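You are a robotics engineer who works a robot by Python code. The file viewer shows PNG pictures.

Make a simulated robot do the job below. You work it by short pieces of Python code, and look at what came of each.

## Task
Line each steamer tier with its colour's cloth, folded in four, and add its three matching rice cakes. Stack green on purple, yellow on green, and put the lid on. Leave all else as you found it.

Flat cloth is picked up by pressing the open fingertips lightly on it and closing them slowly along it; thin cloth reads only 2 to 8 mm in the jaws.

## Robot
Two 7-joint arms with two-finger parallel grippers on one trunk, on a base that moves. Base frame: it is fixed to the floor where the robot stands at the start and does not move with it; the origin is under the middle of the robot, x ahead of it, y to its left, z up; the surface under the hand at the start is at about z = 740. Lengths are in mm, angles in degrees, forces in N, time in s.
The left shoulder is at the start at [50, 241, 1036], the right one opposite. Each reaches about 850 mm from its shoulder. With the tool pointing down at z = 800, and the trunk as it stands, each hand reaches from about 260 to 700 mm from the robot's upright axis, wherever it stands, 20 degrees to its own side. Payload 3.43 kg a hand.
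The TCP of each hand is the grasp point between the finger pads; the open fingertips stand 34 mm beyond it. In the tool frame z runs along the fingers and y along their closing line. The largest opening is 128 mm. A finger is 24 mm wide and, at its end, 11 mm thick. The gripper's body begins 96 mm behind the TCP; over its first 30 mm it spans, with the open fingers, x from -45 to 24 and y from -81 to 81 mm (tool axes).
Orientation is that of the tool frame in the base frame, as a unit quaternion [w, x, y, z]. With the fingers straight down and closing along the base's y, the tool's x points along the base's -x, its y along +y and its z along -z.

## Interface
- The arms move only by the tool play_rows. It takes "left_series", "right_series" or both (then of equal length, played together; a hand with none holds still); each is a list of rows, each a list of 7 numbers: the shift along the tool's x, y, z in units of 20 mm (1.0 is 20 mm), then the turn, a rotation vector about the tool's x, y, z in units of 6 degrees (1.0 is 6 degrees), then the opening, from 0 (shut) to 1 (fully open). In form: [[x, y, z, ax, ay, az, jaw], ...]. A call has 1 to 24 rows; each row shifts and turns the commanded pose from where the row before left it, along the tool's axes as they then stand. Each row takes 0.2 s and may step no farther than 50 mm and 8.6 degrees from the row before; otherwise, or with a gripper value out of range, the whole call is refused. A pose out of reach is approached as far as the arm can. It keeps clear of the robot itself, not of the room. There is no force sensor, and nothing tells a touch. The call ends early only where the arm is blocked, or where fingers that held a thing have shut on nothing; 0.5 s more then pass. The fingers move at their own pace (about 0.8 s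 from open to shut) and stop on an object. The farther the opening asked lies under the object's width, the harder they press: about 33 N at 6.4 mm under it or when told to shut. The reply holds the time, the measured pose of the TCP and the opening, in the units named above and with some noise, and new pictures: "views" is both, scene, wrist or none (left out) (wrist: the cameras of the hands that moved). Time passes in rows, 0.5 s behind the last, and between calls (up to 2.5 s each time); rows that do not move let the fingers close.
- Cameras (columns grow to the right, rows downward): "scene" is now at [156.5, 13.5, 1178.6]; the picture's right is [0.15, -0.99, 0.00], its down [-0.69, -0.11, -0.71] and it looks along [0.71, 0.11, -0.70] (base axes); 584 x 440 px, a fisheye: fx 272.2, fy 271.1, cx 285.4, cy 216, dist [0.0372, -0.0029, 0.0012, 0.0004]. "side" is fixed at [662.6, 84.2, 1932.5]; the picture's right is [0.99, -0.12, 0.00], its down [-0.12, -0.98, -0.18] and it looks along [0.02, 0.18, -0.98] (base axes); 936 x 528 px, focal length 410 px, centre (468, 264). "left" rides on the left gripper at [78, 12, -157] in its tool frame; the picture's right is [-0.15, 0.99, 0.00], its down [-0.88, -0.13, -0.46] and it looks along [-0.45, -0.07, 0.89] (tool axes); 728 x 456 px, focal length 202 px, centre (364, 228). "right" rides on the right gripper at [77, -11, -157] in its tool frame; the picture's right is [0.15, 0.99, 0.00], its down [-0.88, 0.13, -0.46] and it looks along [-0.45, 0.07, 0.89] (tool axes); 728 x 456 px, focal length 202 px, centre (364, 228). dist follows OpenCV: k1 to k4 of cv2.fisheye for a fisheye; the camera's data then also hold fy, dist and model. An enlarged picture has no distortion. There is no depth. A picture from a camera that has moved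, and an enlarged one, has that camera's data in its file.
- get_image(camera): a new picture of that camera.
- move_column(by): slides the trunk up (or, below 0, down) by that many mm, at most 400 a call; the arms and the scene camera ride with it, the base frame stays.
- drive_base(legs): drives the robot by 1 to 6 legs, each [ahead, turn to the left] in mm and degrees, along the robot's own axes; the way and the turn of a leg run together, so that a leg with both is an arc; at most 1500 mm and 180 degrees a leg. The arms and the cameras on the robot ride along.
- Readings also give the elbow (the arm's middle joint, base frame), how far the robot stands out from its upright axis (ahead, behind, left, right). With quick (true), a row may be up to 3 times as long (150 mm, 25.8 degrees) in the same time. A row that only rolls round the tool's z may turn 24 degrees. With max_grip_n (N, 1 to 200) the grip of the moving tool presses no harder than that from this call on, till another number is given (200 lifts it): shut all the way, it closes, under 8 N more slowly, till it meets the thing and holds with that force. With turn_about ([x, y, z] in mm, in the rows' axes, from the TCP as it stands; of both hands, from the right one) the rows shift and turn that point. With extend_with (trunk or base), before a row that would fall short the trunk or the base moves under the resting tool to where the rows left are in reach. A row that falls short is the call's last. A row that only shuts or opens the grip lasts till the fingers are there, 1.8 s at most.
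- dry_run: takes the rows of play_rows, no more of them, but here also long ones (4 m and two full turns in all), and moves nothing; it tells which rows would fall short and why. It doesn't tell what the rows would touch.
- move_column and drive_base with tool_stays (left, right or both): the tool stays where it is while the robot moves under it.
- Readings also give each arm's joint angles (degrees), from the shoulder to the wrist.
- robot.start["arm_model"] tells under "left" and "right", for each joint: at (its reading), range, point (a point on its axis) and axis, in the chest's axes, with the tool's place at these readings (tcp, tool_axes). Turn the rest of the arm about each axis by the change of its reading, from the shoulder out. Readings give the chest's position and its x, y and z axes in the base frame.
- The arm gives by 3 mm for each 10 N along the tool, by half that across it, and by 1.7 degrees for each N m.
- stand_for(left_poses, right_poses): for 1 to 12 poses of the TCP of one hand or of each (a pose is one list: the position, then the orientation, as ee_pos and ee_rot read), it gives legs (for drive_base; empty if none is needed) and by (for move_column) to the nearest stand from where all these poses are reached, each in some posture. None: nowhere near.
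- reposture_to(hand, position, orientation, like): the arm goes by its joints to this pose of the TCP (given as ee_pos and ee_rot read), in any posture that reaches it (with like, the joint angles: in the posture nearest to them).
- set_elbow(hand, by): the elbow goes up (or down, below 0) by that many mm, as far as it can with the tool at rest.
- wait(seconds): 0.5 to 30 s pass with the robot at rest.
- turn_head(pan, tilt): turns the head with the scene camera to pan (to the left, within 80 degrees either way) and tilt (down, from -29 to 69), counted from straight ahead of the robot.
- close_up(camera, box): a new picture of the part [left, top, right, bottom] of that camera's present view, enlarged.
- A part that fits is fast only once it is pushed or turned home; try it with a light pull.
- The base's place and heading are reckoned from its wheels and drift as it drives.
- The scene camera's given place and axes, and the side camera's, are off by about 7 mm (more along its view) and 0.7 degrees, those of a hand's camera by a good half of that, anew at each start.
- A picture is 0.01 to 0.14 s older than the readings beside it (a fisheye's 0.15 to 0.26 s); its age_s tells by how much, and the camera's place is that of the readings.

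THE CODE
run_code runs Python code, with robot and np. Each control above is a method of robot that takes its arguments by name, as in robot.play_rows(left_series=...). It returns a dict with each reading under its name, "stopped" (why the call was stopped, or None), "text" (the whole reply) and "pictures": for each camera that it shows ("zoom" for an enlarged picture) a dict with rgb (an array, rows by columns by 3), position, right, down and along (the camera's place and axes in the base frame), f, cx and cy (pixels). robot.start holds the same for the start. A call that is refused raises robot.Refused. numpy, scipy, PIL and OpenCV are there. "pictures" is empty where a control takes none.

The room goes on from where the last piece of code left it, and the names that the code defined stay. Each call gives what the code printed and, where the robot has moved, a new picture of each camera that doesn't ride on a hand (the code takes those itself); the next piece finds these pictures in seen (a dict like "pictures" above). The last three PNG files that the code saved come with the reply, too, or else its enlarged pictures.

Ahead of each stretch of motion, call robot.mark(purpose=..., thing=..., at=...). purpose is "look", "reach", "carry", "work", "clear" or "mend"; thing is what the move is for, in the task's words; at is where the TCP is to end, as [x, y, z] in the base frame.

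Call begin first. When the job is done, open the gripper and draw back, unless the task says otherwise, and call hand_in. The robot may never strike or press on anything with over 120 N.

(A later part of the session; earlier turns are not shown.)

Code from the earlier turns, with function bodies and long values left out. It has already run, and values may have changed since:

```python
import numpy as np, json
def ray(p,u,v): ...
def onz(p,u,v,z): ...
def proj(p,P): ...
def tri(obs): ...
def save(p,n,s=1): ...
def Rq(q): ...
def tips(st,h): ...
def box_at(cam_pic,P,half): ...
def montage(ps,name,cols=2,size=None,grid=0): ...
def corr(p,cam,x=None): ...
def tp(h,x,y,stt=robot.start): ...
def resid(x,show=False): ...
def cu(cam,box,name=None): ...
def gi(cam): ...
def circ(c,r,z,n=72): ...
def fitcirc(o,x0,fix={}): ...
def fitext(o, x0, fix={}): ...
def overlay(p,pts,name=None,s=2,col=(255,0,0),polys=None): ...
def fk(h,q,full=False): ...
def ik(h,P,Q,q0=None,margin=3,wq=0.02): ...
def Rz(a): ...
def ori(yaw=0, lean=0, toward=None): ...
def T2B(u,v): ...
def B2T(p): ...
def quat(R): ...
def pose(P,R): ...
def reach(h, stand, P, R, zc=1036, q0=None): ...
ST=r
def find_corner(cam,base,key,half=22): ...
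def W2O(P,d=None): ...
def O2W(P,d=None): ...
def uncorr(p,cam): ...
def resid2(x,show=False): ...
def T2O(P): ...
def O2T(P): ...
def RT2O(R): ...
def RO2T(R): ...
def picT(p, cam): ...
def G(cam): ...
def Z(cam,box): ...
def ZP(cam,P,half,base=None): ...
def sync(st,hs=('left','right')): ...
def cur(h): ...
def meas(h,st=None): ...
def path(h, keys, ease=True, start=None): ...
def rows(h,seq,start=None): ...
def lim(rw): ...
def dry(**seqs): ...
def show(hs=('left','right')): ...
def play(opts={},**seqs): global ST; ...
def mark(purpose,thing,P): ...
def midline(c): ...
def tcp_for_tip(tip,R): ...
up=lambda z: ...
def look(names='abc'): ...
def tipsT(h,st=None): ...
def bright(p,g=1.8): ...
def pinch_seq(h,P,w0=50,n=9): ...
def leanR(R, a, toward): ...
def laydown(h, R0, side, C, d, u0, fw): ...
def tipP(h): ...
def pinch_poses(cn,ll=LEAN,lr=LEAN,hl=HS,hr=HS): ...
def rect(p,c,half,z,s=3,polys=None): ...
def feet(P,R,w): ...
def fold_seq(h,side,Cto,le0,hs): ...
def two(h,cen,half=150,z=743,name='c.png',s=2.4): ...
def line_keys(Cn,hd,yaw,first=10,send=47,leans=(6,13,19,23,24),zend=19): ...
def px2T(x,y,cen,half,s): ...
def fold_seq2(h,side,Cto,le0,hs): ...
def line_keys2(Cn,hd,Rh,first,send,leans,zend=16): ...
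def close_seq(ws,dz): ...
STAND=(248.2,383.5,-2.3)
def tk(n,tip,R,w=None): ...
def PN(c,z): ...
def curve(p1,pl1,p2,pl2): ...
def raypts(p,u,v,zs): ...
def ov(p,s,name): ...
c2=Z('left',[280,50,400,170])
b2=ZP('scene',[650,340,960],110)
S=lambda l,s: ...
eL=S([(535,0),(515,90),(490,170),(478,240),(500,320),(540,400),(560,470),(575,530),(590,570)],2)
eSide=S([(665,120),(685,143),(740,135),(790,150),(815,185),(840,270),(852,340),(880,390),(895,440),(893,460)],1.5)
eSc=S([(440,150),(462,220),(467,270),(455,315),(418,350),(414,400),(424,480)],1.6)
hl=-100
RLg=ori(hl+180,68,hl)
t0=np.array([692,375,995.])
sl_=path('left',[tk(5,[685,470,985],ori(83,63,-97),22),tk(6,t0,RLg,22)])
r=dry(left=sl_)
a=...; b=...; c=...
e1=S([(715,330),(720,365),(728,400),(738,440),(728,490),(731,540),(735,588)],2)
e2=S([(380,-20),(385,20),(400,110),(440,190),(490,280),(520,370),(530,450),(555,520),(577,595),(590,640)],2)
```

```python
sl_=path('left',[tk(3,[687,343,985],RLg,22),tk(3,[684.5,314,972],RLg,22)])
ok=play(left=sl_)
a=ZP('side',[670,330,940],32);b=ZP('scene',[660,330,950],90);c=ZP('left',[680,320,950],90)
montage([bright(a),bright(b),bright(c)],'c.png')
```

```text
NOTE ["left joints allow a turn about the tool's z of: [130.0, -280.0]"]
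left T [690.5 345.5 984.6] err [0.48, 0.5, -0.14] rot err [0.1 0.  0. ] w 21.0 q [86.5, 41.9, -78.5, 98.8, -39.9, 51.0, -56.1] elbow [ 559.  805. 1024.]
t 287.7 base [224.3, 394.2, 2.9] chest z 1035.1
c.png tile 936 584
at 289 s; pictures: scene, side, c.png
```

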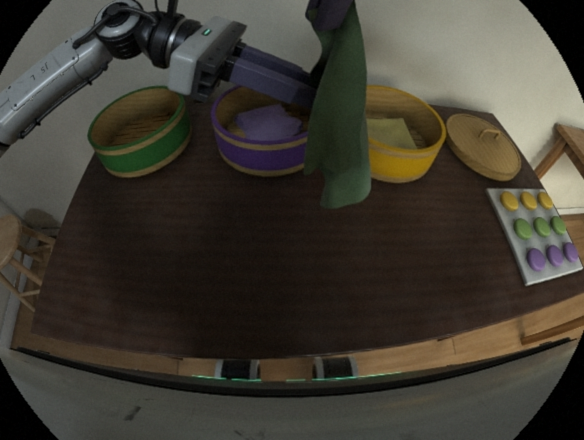

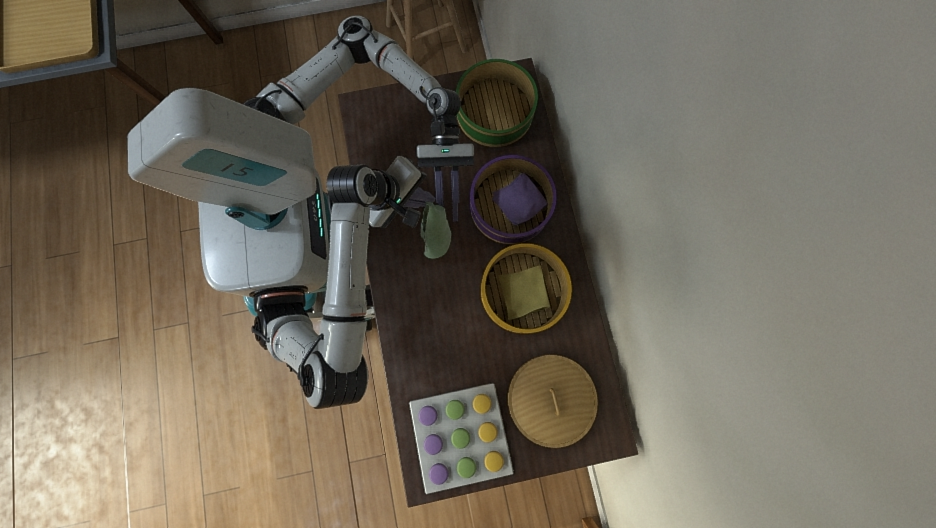

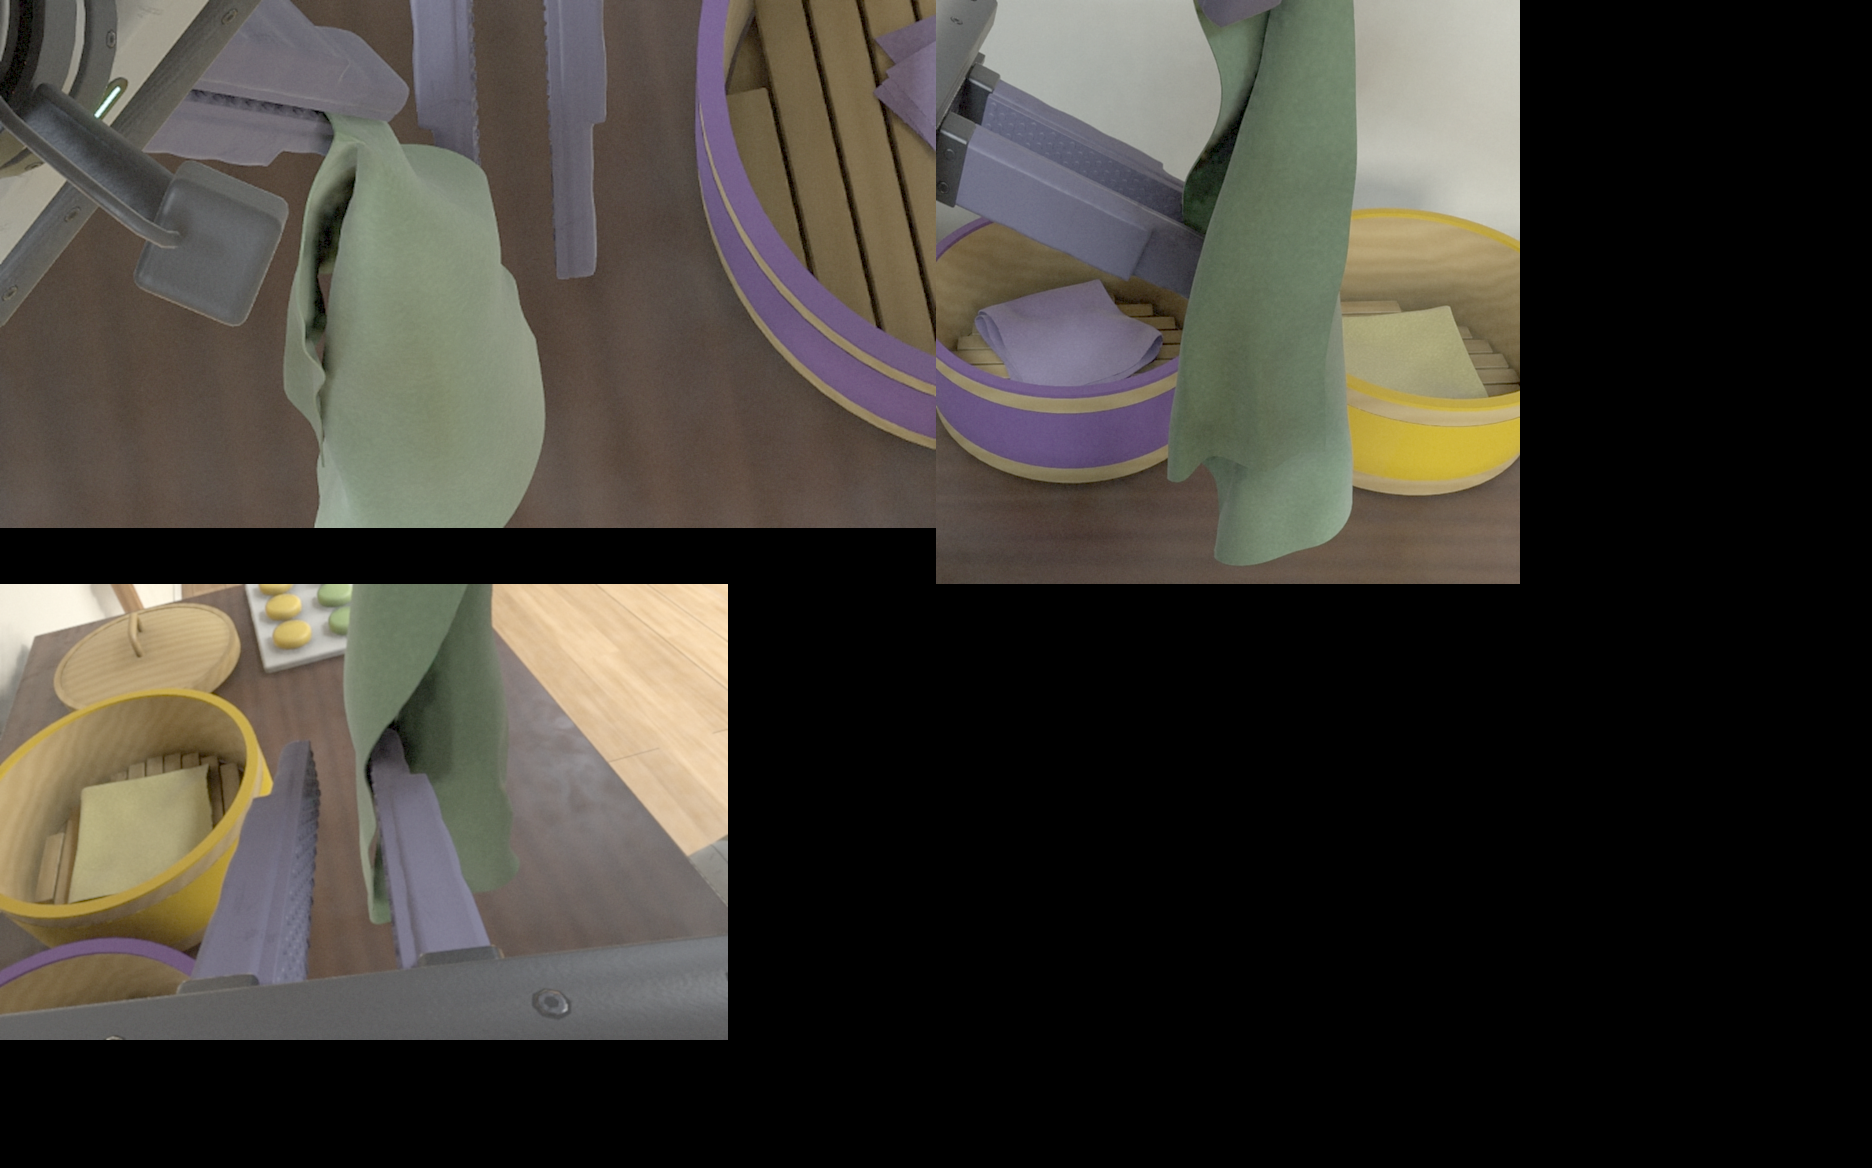

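```python
sl_=path('left',[tk(4,[689,302,930],RLg,20),tk(4,[694,294,888],RLg,18)])
ok=play(left=sl_)
a=ZP('side',[680,310,890],26);b=ZP('scene',[670,310,900],70);c=ZP('left',tipP('left'),60)
montage([bright(a),bright(b),bright(c)],'c.png')
```

```text
NOTE ["left joints allow a turn about the tool's z of: [120.0, -290.0]"]
left T [700.2 325.2 900.9] err [0.76, 0.12, 0.16] rot err [-0.1  0.1  0. ] w 17.9 q [78.0, 38.0, -81.9, 95.2, -42.1, 46.4, -65.1] elbow [566. 787. 984.]
t 290.9 base [224.3, 394.2, 2.9] chest z 1035.3
c.png tile 936 584
at 291 s; pictures: scene, side, c.png
```

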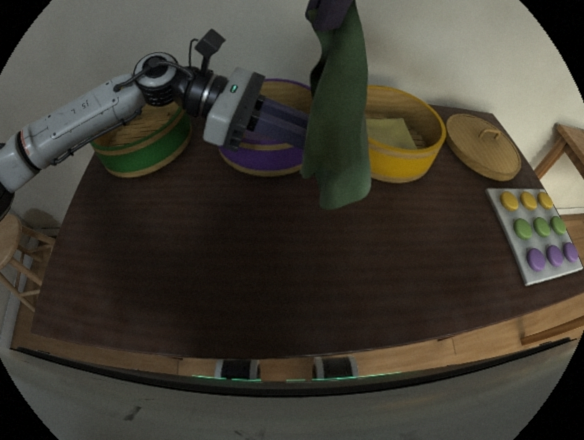

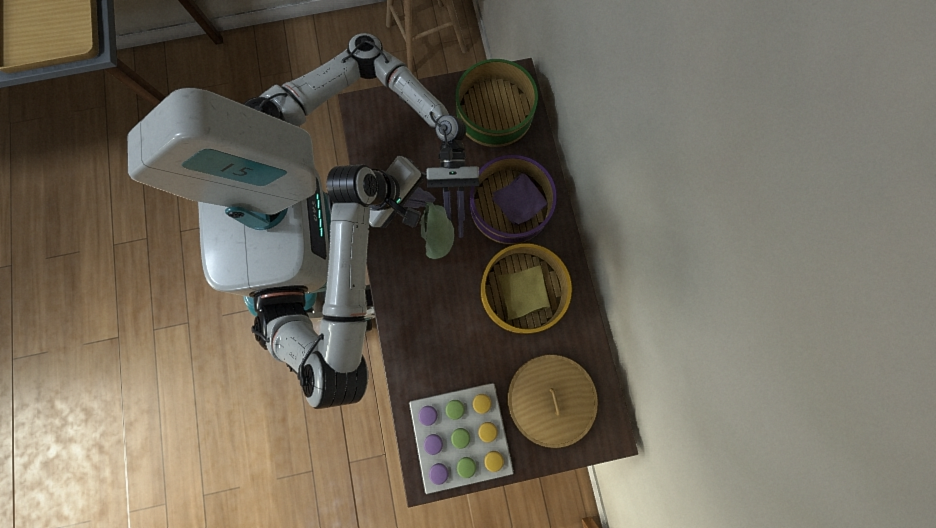

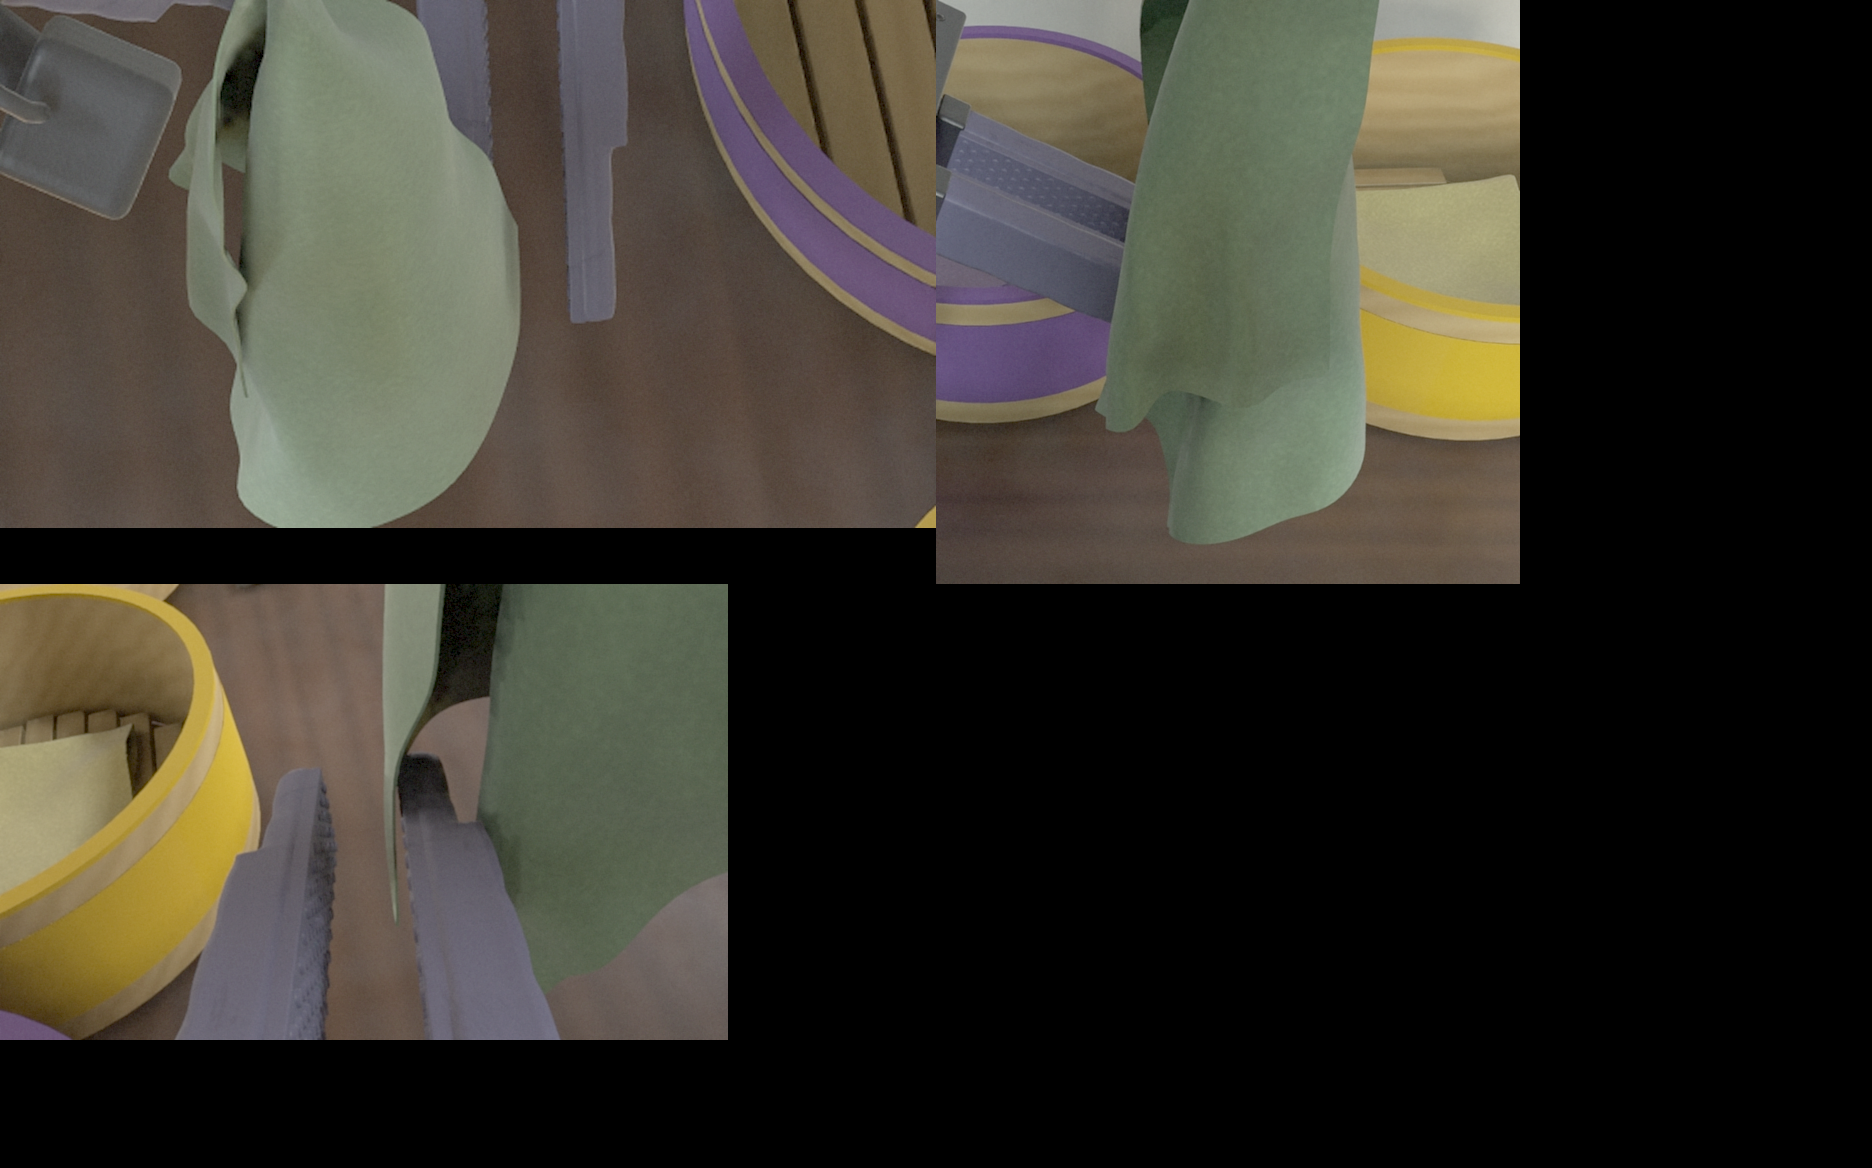

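```python
C4,e4=tri([(a,517,225),(c,397,341)]);P,R,w=meas('left');print(C4,e4,R.T@(C4-P))
P0,R0,_=cur('left')
nl=R0[:,1]*np.sign(-R0[0,1])
s1=[(P0+nl*d,R0,w) for d,w in((2,12),(4,6),(5,0),(5,0))]
ok=play(left=s1)
a=ZP('side',[680,310,890],26);c=ZP('left',tipP('left'),60)
montage([bright(a),bright(c)],'c.png')
```

```text
[694.9 322.5 875.6] [np.float64(0.16578782144209034), np.float64(0.1657878214422638)] [-22.2   4.7  12.8]
NOTE ["left joints allow a turn about the tool's z of: [120.0, -300.0]"]
left T [695.3 326.2 900.7] err [0.76, 0.31, -0.04] rot err [-0.1  0.1  0.1] w 1.9 q [77.9, 38.6, -82.0, 96.5, -42.4, 45.9, -64.5] elbow [564. 790. 985.]
t 293.1 base [224.3, 394.2, 2.9] chest z 1035.3
c.png tile 936 528
at 293 s; pictures: scene, side, c.png
```

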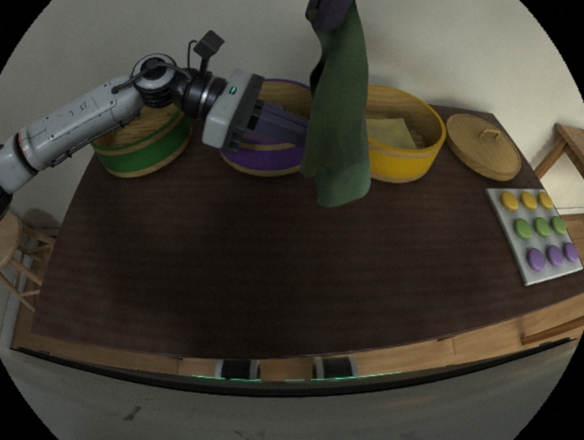

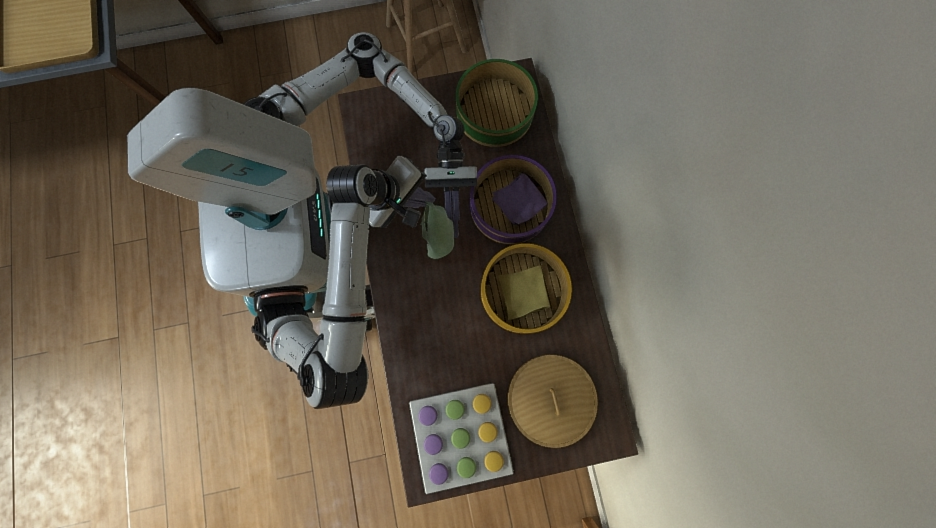

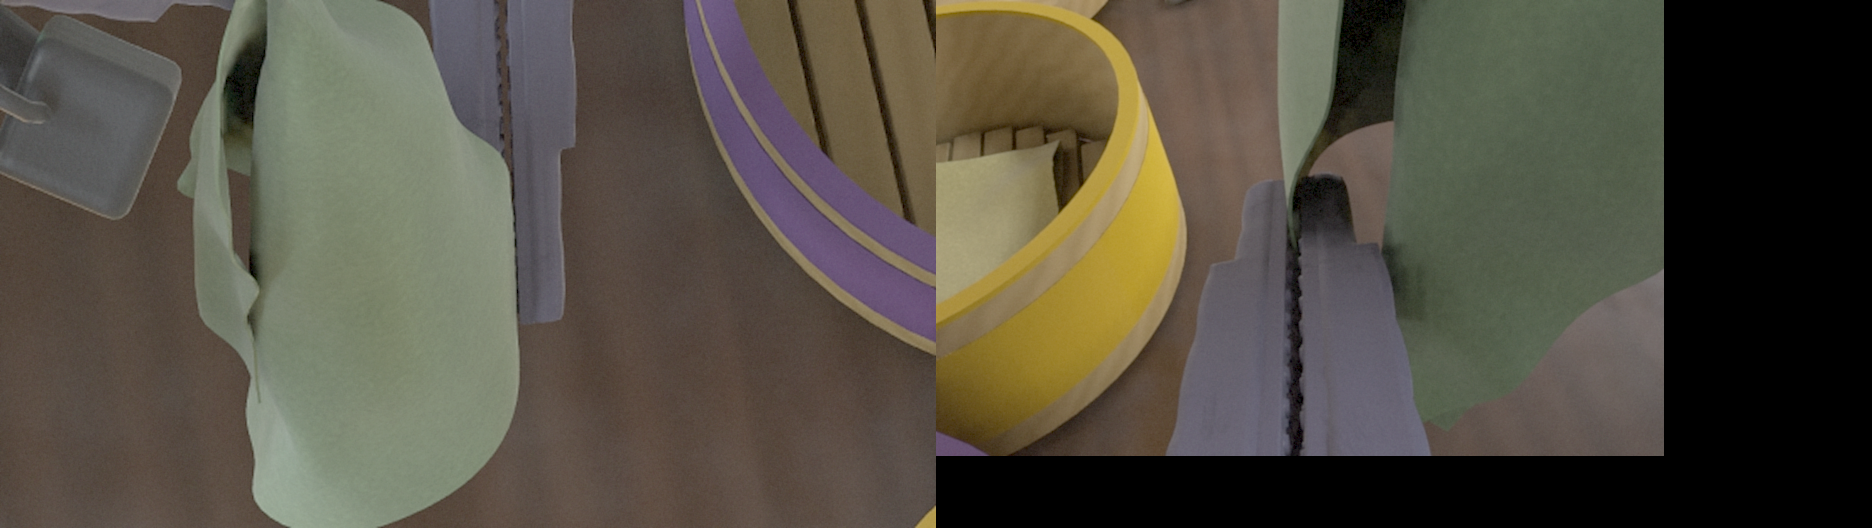

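```python
RLk=leanR(ori(90,8,-90),12,0);RRk=leanR(ori(-180,7,90),12,0)
sl_=path('left',[tk(6,[708,385,925],ori(83,48,-95),0),tk(9,[715,498,1012],RLk,0),(2,None,None,None)])
sr_=path('right',[tk(6,[670,318,1062],ori(-218,20,25),0),tk(9,[703,304,1012],RRk,0),(2,None,None,None)])
print([round(np.linalg.norm(l[0]+34*l[1][:,2]-r_[0]-34*r_[1][:,2])) for l,r_ in zip(sl_,sr_)])
r=dry(left=sl_,right=sr_)
mark('mend','green cloth',sl_[-1][0])
if 'every row is in reach' in r['text']:
    ok=play(left=sl_,right=sr_)
    X=np.array([705,400,890.])
    a=ZP('side',X,55);b=ZP('scene',X,100);c=G('left');d=G('right')
    montage([bright(a),bright(b),bright(c),bright(d)],'c.png')
```

```text
[194, 185, 175, 167, 161, 157, 153, 151, 151, 156, 164, 174, 184, 192, 194, 194, 194]
left 17 rows, max step (np.float64(19.7), np.float64(6.3))
right 17 rows, max step (np.float64(9.3), np.float64(5.8))
every row is in reach
NOTE ["left joints allow a turn about the tool's z of: [150.0, -220.0]", "right joints allow a turn about the tool's z of: [140.0, -240.0]"]
left T [ 708.4  502.  1045.2] err [0.44, -0.77, 0.27] rot err [ 0.2  0.  -0.1] w 1.9 q [127.6, 37.5, -95.1, 96.9, -65.1, 91.5, -27.7] elbow [ 520.  787. 1192.]
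right T [ 696.9  301.7 1045.9] err [0.88, 1.82, 0.89] rot err [0.3 0.1 0.3] w 1.9 q [125.8, 26.3, -92.5, 91.9, -64.8, 90.2, 64.1] elbow [ 515.   11. 1203.]
t 296.7 base [224.3, 394.2, 2.9] chest z 1035.9
c.png tile 936 584
at 297 s; pictures: scene, side, c.png
```

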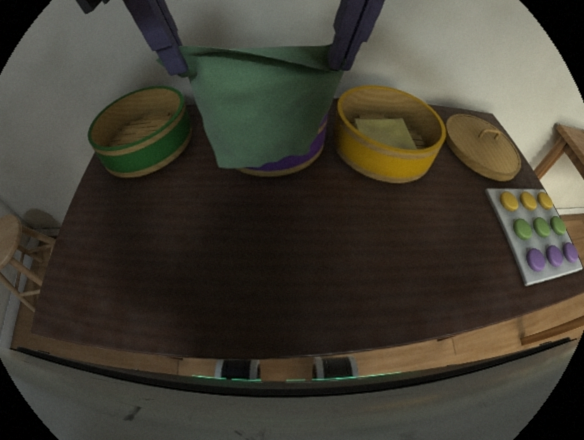

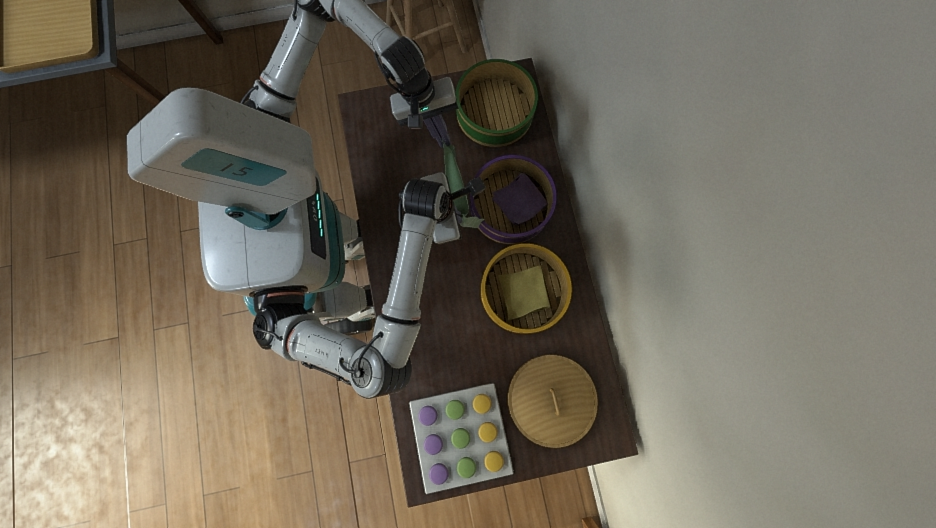

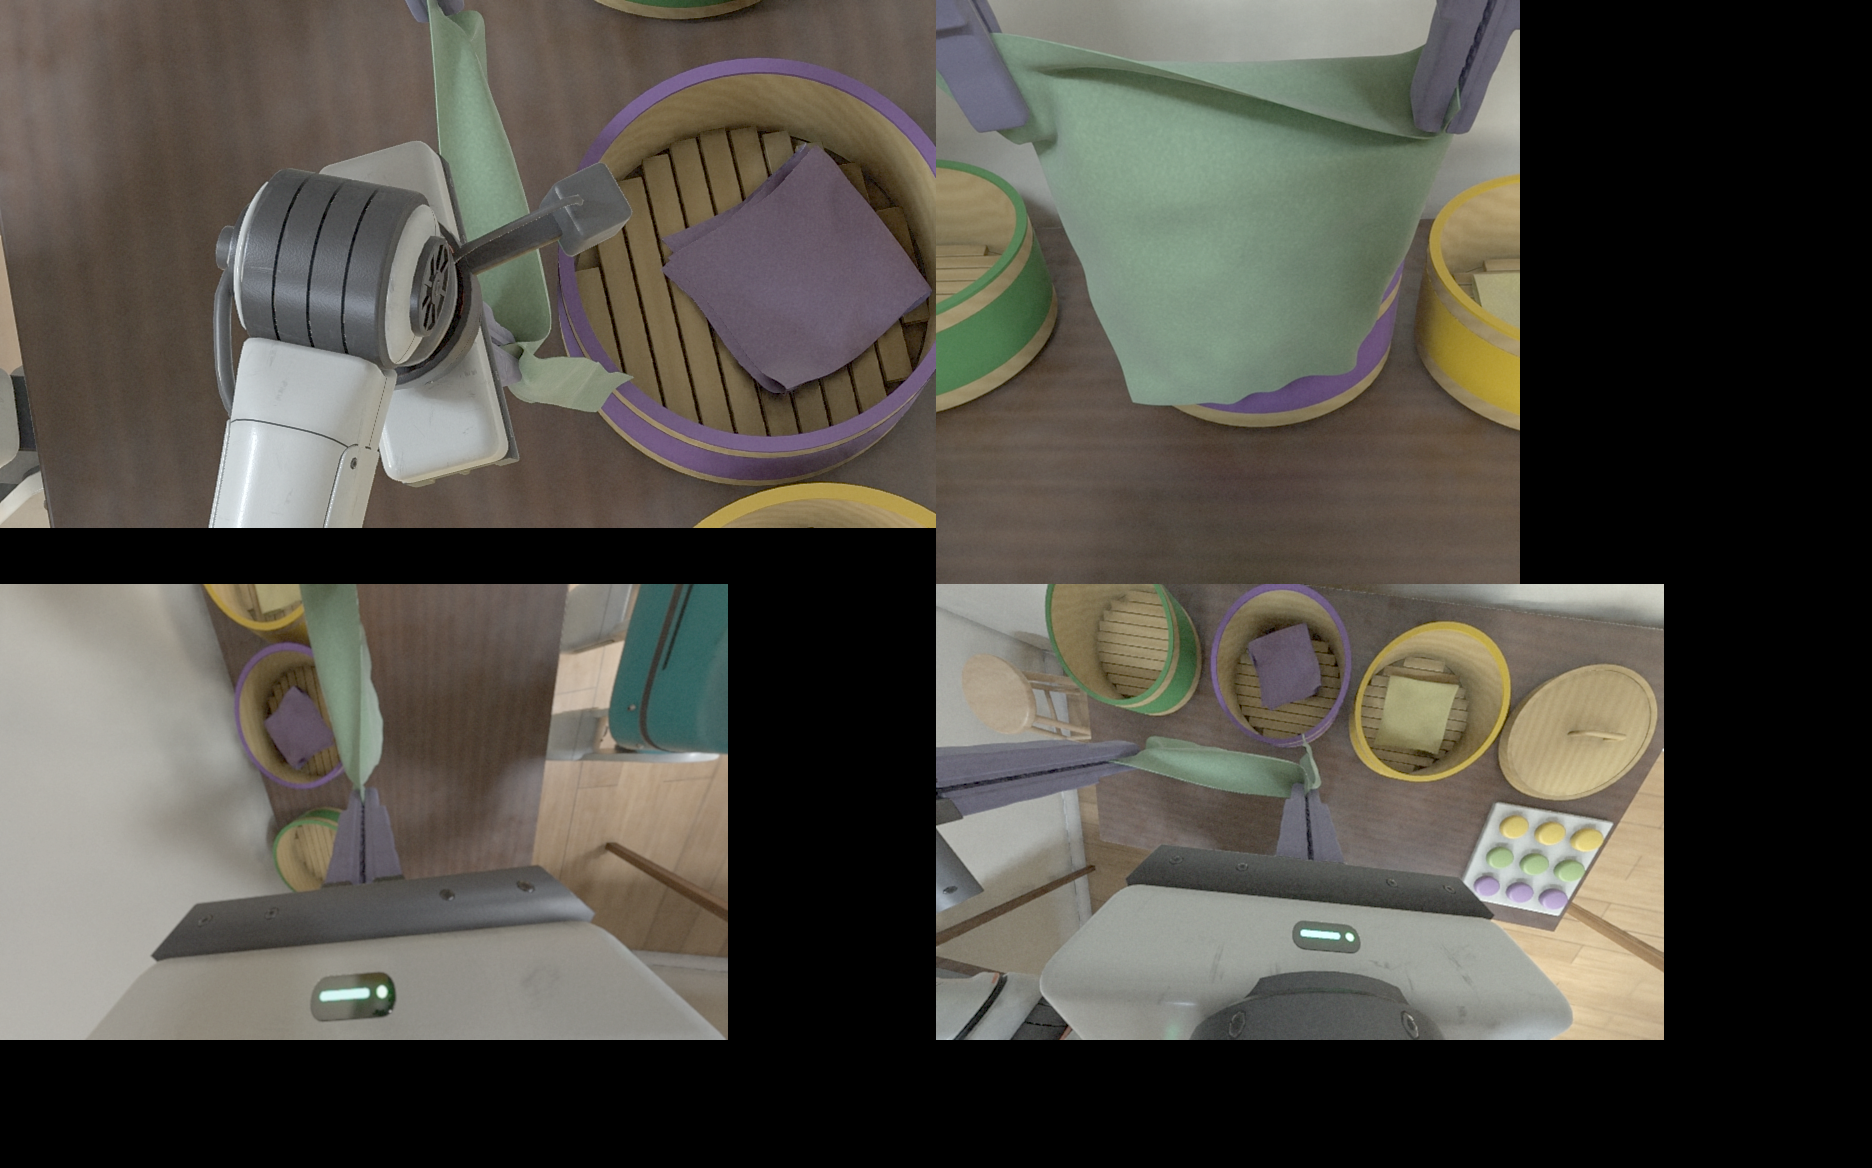

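```python
def RLl(le): return leanR(ori(90,6,-90),le,0)
def RRl(yaw,le): return leanR(ori(yaw,5,90),le,0)
kl=[tk(4,[712,496,985],RLl(9),0),tk(3,[683,497,942],RLl(6),0),tk(4,[618,498,872],RLl(0),0),tk(4,[542,499,804],RLl(-7),0),tk(5,[482,500,751],RLl(-12),0)]
kr=[tk(4,[700,306,985],RRl(-205,9),0),tk(3,[671,306,942],RRl(-220,6),0),tk(4,[606,306,872],RRl(-222,0),0),tk(4,[530,306,804],RRl(-215,-7),0),tk(5,[470,306,751],RRl(-200,-12),0)]
sl_=path('left',kl);sr_=path('right',kr)
r=dry(left=sl_,right=sr_)
mark('mend','green cloth',sl_[-1][0])
if 'every row is in reach' in r['text']:
    ok=play(left=sl_,right=sr_)
    cen=[585,393]
    a=ZP('side',[*cen,741],70);b=ZP('scene',[*cen,741],110);c=G('left');d=G('right')
    montage([rect(a,cen,170,742,2),rect(b,cen,170,742,2),bright(c),bright(d)],'c.png')
```

```text
left 20 rows, max step (np.float64(26.5), np.float64(1.9))
right 20 rows, max step (np.float64(26.5), np.float64(7.6))
every row is in reach
NOTE ["left joints allow a turn about the tool's z of: [170.0, -190.0]", "right joints allow a turn about the tool's z of: [120.0, -290.0]"]
left T [491.3 502.8 784.3] err [2.28, -0.73, 0.23] rot err [ 0.1 -0.1  0.1] w 1.9 q [106.2, 44.5, -111.7, 138.8, -77.7, 68.2, 1.2] elbow [ 543.  817. 1093.]
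right T [478.  304.6 785.1] err [0.98, 1.58, 0.97] rot err [ 0.6 -0.1 -0.1] w 1.9 q [108.2, 28.1, -111.5, 133.3, -74.3, 63.0, 114.8] elbow [ 551.   -0. 1116.]
t 301.9 base [224.3, 394.2, 2.9] chest z 1035.1
c.png tile 728 680
at 302 s; pictures: scene, side, c.png
```

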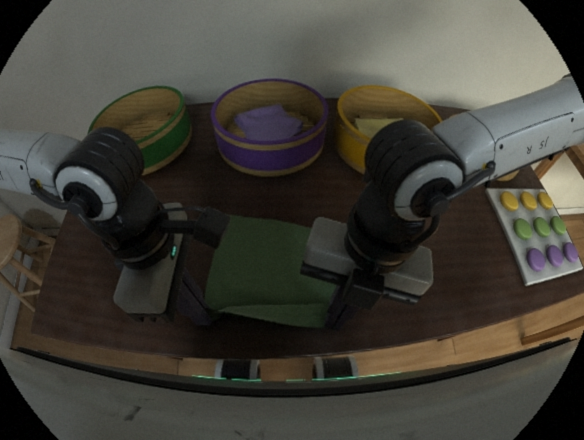

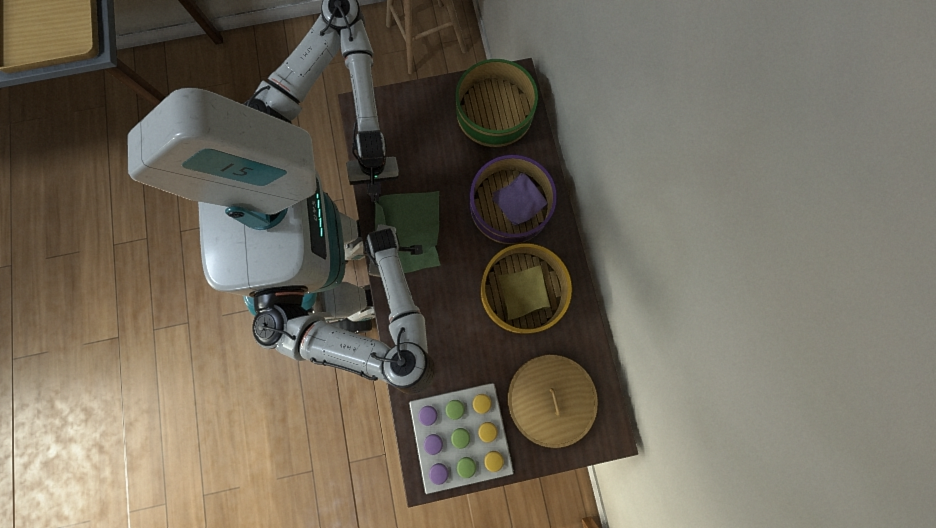

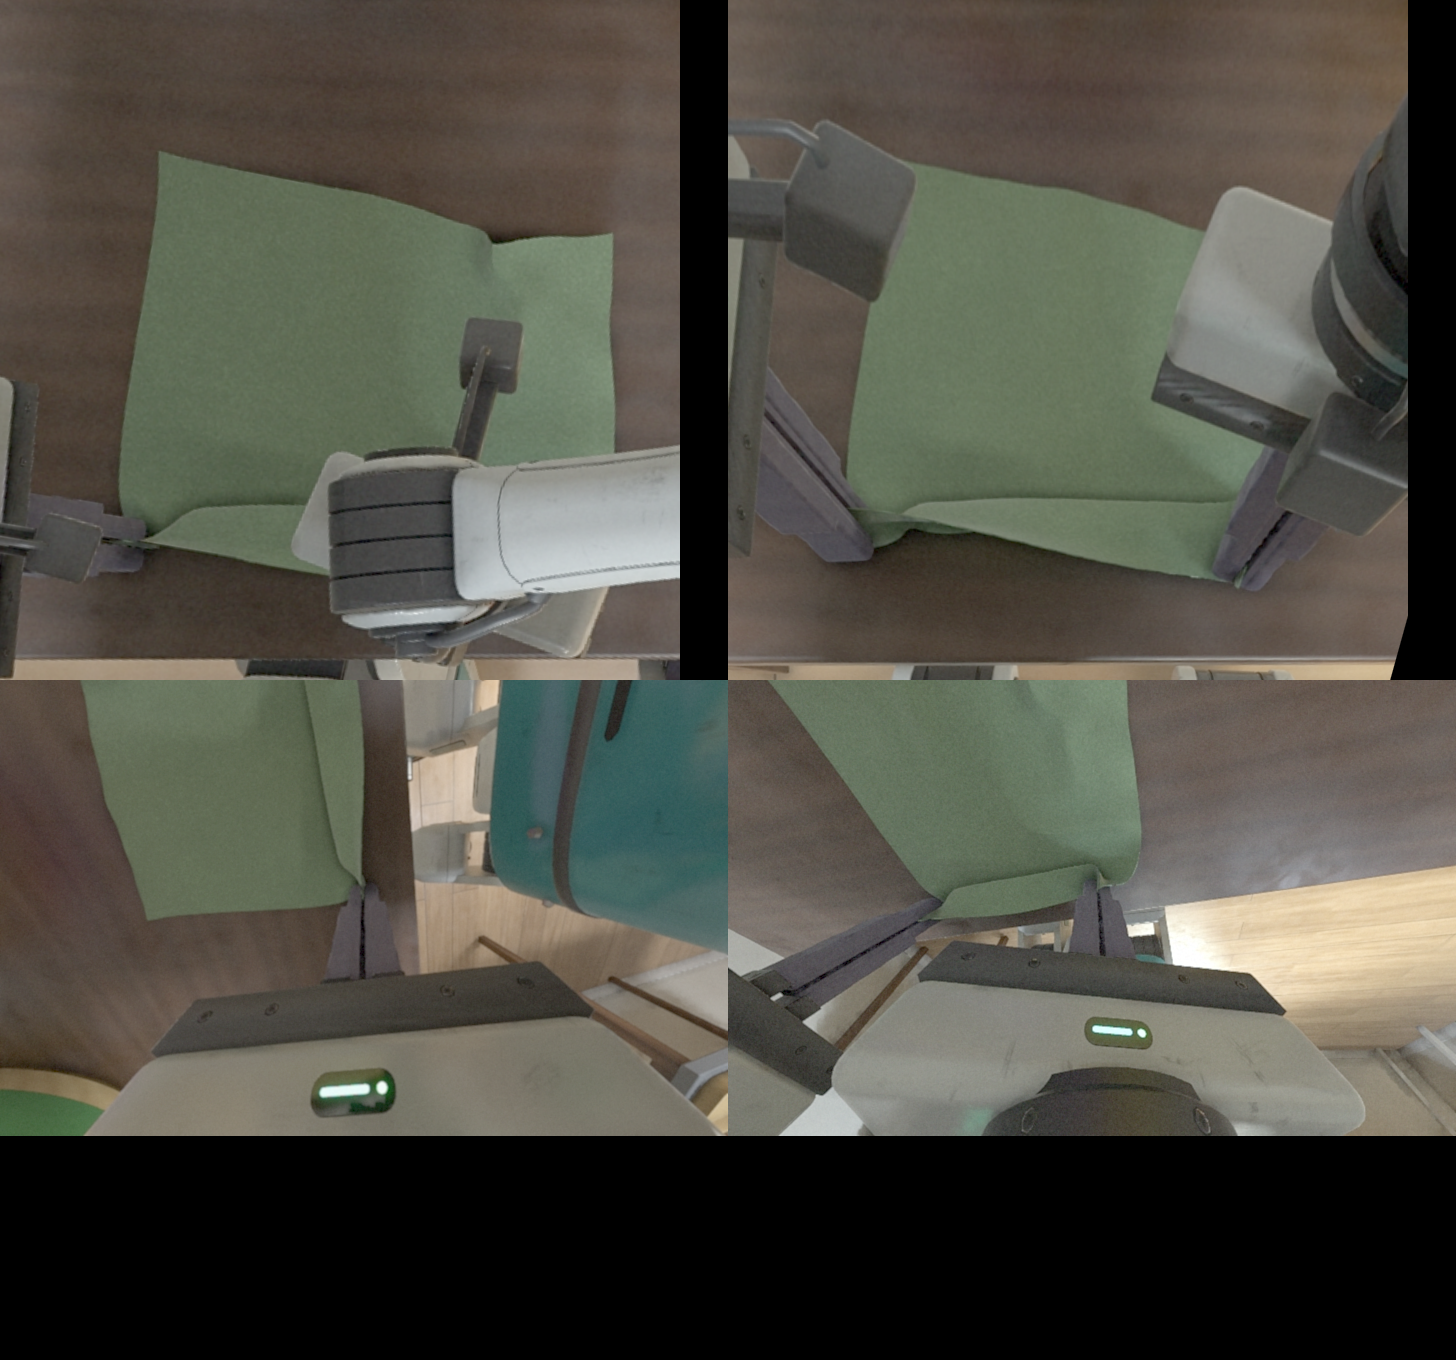

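```python
b=ZP('scene',[490,400,755],80);d=ZP('right',[495,340,755],70);c=ZP('left',[495,450,755],110)
save(bright(b),'b.png',1.7);save(bright(d),'d.png',1.8);save(bright(c),'c.png',1.5)
```

```text
at 302 s; pictures: b.png, d.png, c.png
```

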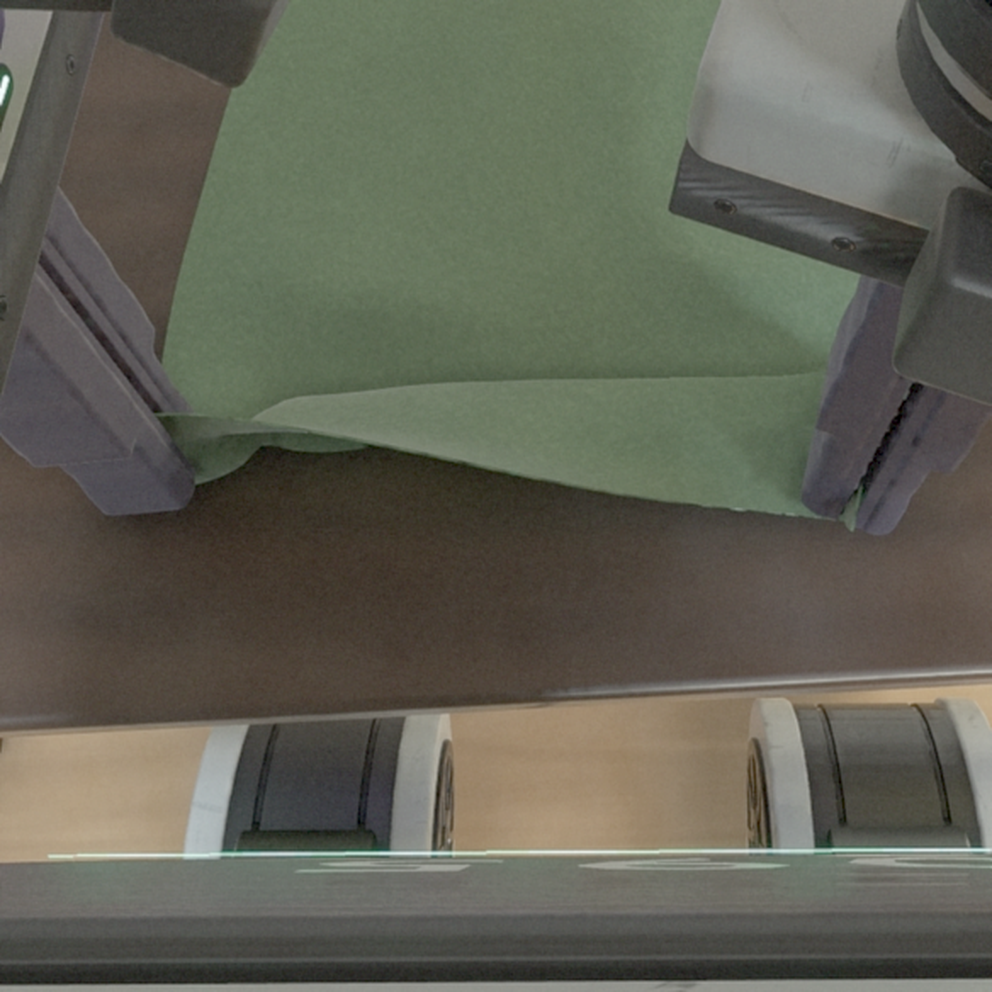

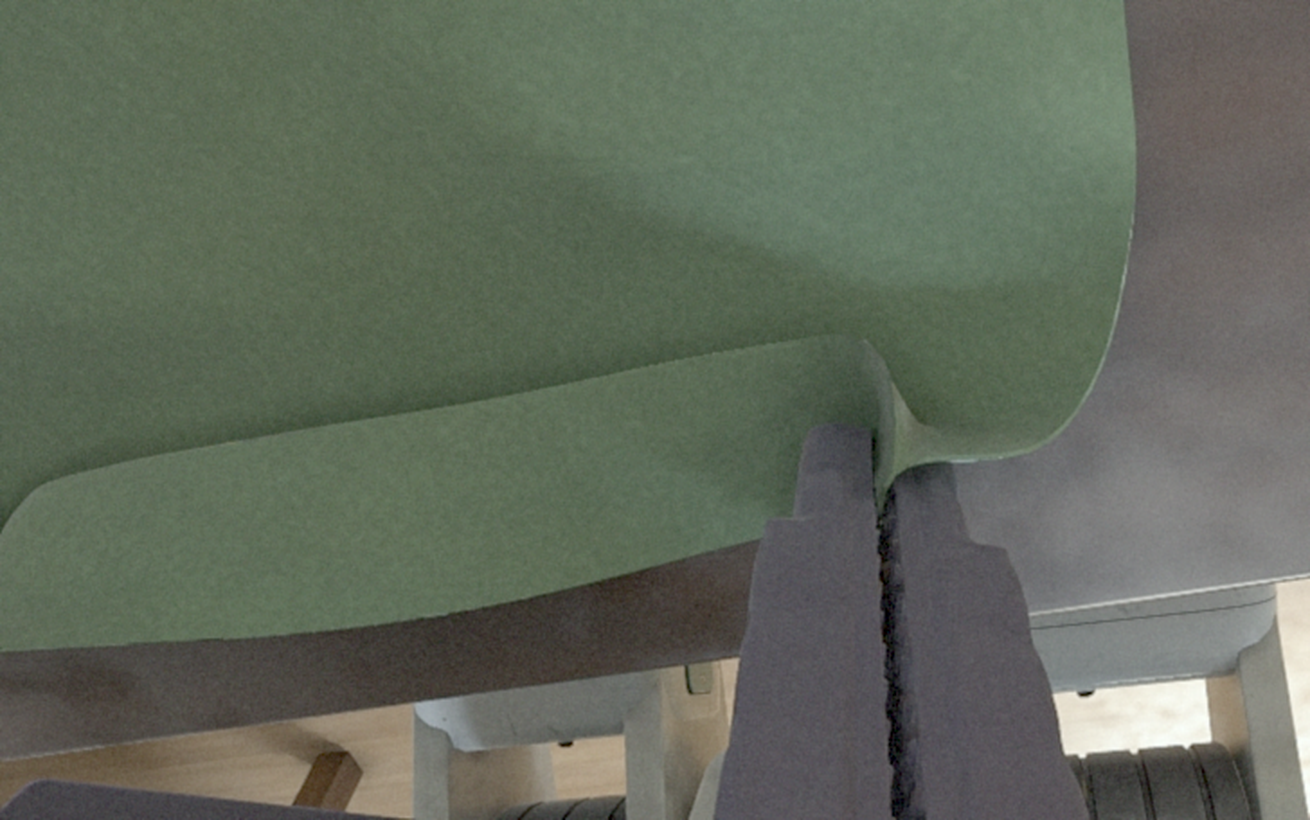

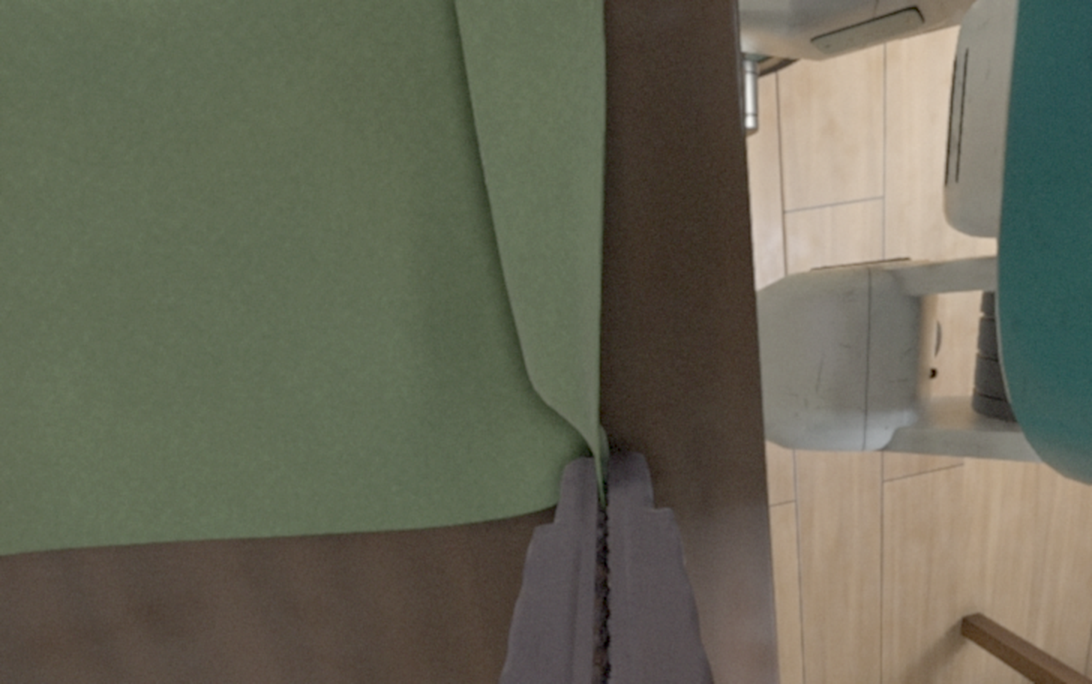

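```python
PL,RL_,_=cur('left');PR,RR_,_=cur('right')
RLh=ori(90,6,-90);RRh=ori(-90,6,90)
sl_=path('left',[(3,PL+[0,4,4],RL_,30),(4,PL+[2,18,50],RL_,44),(13,tcp_for_tip([560,505,815],RLh),RLh,50)])
sr_=path('right',[(3,PR+[0,-3,4],RR_,30),(4,PR+[2,-22,55],RR_,44),(13,tcp_for_tip([550,268,815],RRh),RRh,50)])
print(lim(rows('right',sr_)[0]))
sr_=path('right',[(3,PR+[0,-3,4],RR_,30),(4,PR+[2,-22,55],RRl(-190,-10),44),(15,tcp_for_tip([550,268,815],RRh),RRh,50)])
sl_=sl_+[sl_[-1]]*2
r=dry(left=sl_,right=sr_)
mark('mend','green cloth',sl_[-1][0])
if 'every row is in reach' in r['text']:
    ok=play(left=sl_,right=sr_)
    cen=[570,385]
    a=ZP('side',[*cen,741],70);b=ZP('scene',[*cen,741],110);c=G('left');d=G('right')
    montage([rect(a,cen,170,742,2.2),rect(b,cen,170,742,2.2),rect(c,cen,170,742,2.2),rect(d,cen,170,742,2.2)],'c.png')
```

```text
(np.float64(17.8), np.float64(12.0))
left 22 rows, max step (np.float64(15.6), np.float64(1.3))
right 22 rows, max step (np.float64(17.9), np.float64(8.6))
every row is in reach
Traceback (most recent call last):
  File "code118", line 11, in <module>
    ok=play(left=sl_,right=sr_)
  File "code18", line 67, in play
    l=lim(rows(h,s)[0]);assert l[0]<49.9 and l[1]<8.55,(h,l)
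                               ^^^^^^^^^^^^^^^^^^^^^^^
AssertionError: ('right', (np.float64(17.9), np.float64(8.6)))
at 302 s; pictures: scene, side
```

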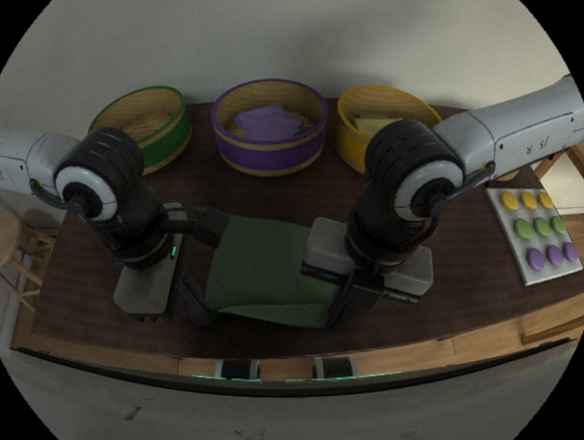

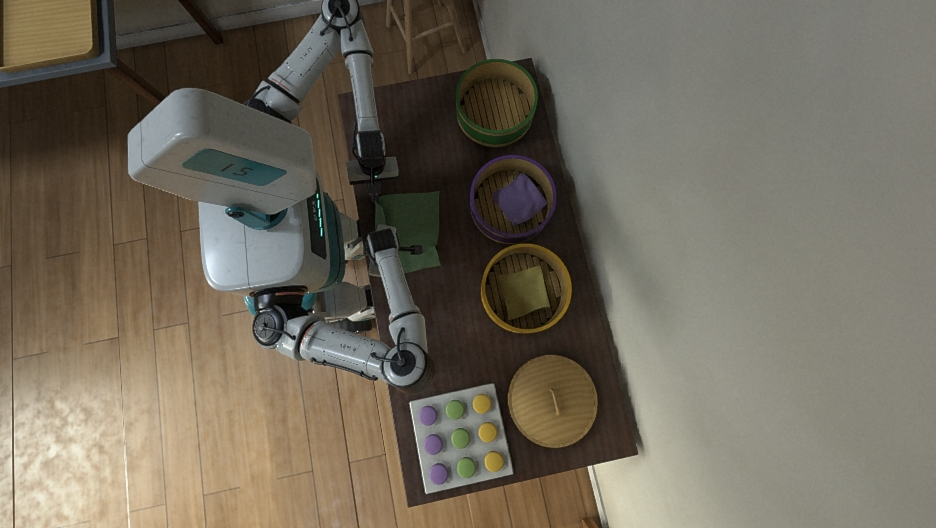

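```python
ok=play(left=sl_[:7],right=sr_[:7])
cen=[570,385]
a=ZP('side',[*cen,741],70);b=ZP('scene',[*cen,741],110);c=G('left');d=G('right')
montage([rect(a,cen,170,742,2.2),rect(b,cen,170,742,2.2),rect(c,cen,170,742,2.2),rect(d,cen,170,742,2.2)],'c.png')
```

```text
NOTE ["left joints allow a turn about the tool's z of: [170.0, -200.0]", "right joints allow a turn about the tool's z of: [120.0, -280.0]"]
left T [491.4 522.1 834. ] err [0.34, 0.55, -0.07] rot err [-0.2 -0.2  0. ] w 44.5 q [112.3, 51.1, -106.0, 140.1, -67.4, 74.8, -3.5] elbow [ 513.  844. 1110.]
right T [479.3 280.6 839.6] err [0.28, -0.44, 0.47] rot err [-0.1  0.1 -0.1] w 43.8 q [114.0, 35.4, -104.3, 136.3, -66.1, 70.7, 102.0] elbow [ 523.  -33. 1138.]
t 303.8 base [224.3, 394.2, 2.9] chest z 1035.0
c.png tile 748 748
at 304 s; pictures: scene, side, c.png
```

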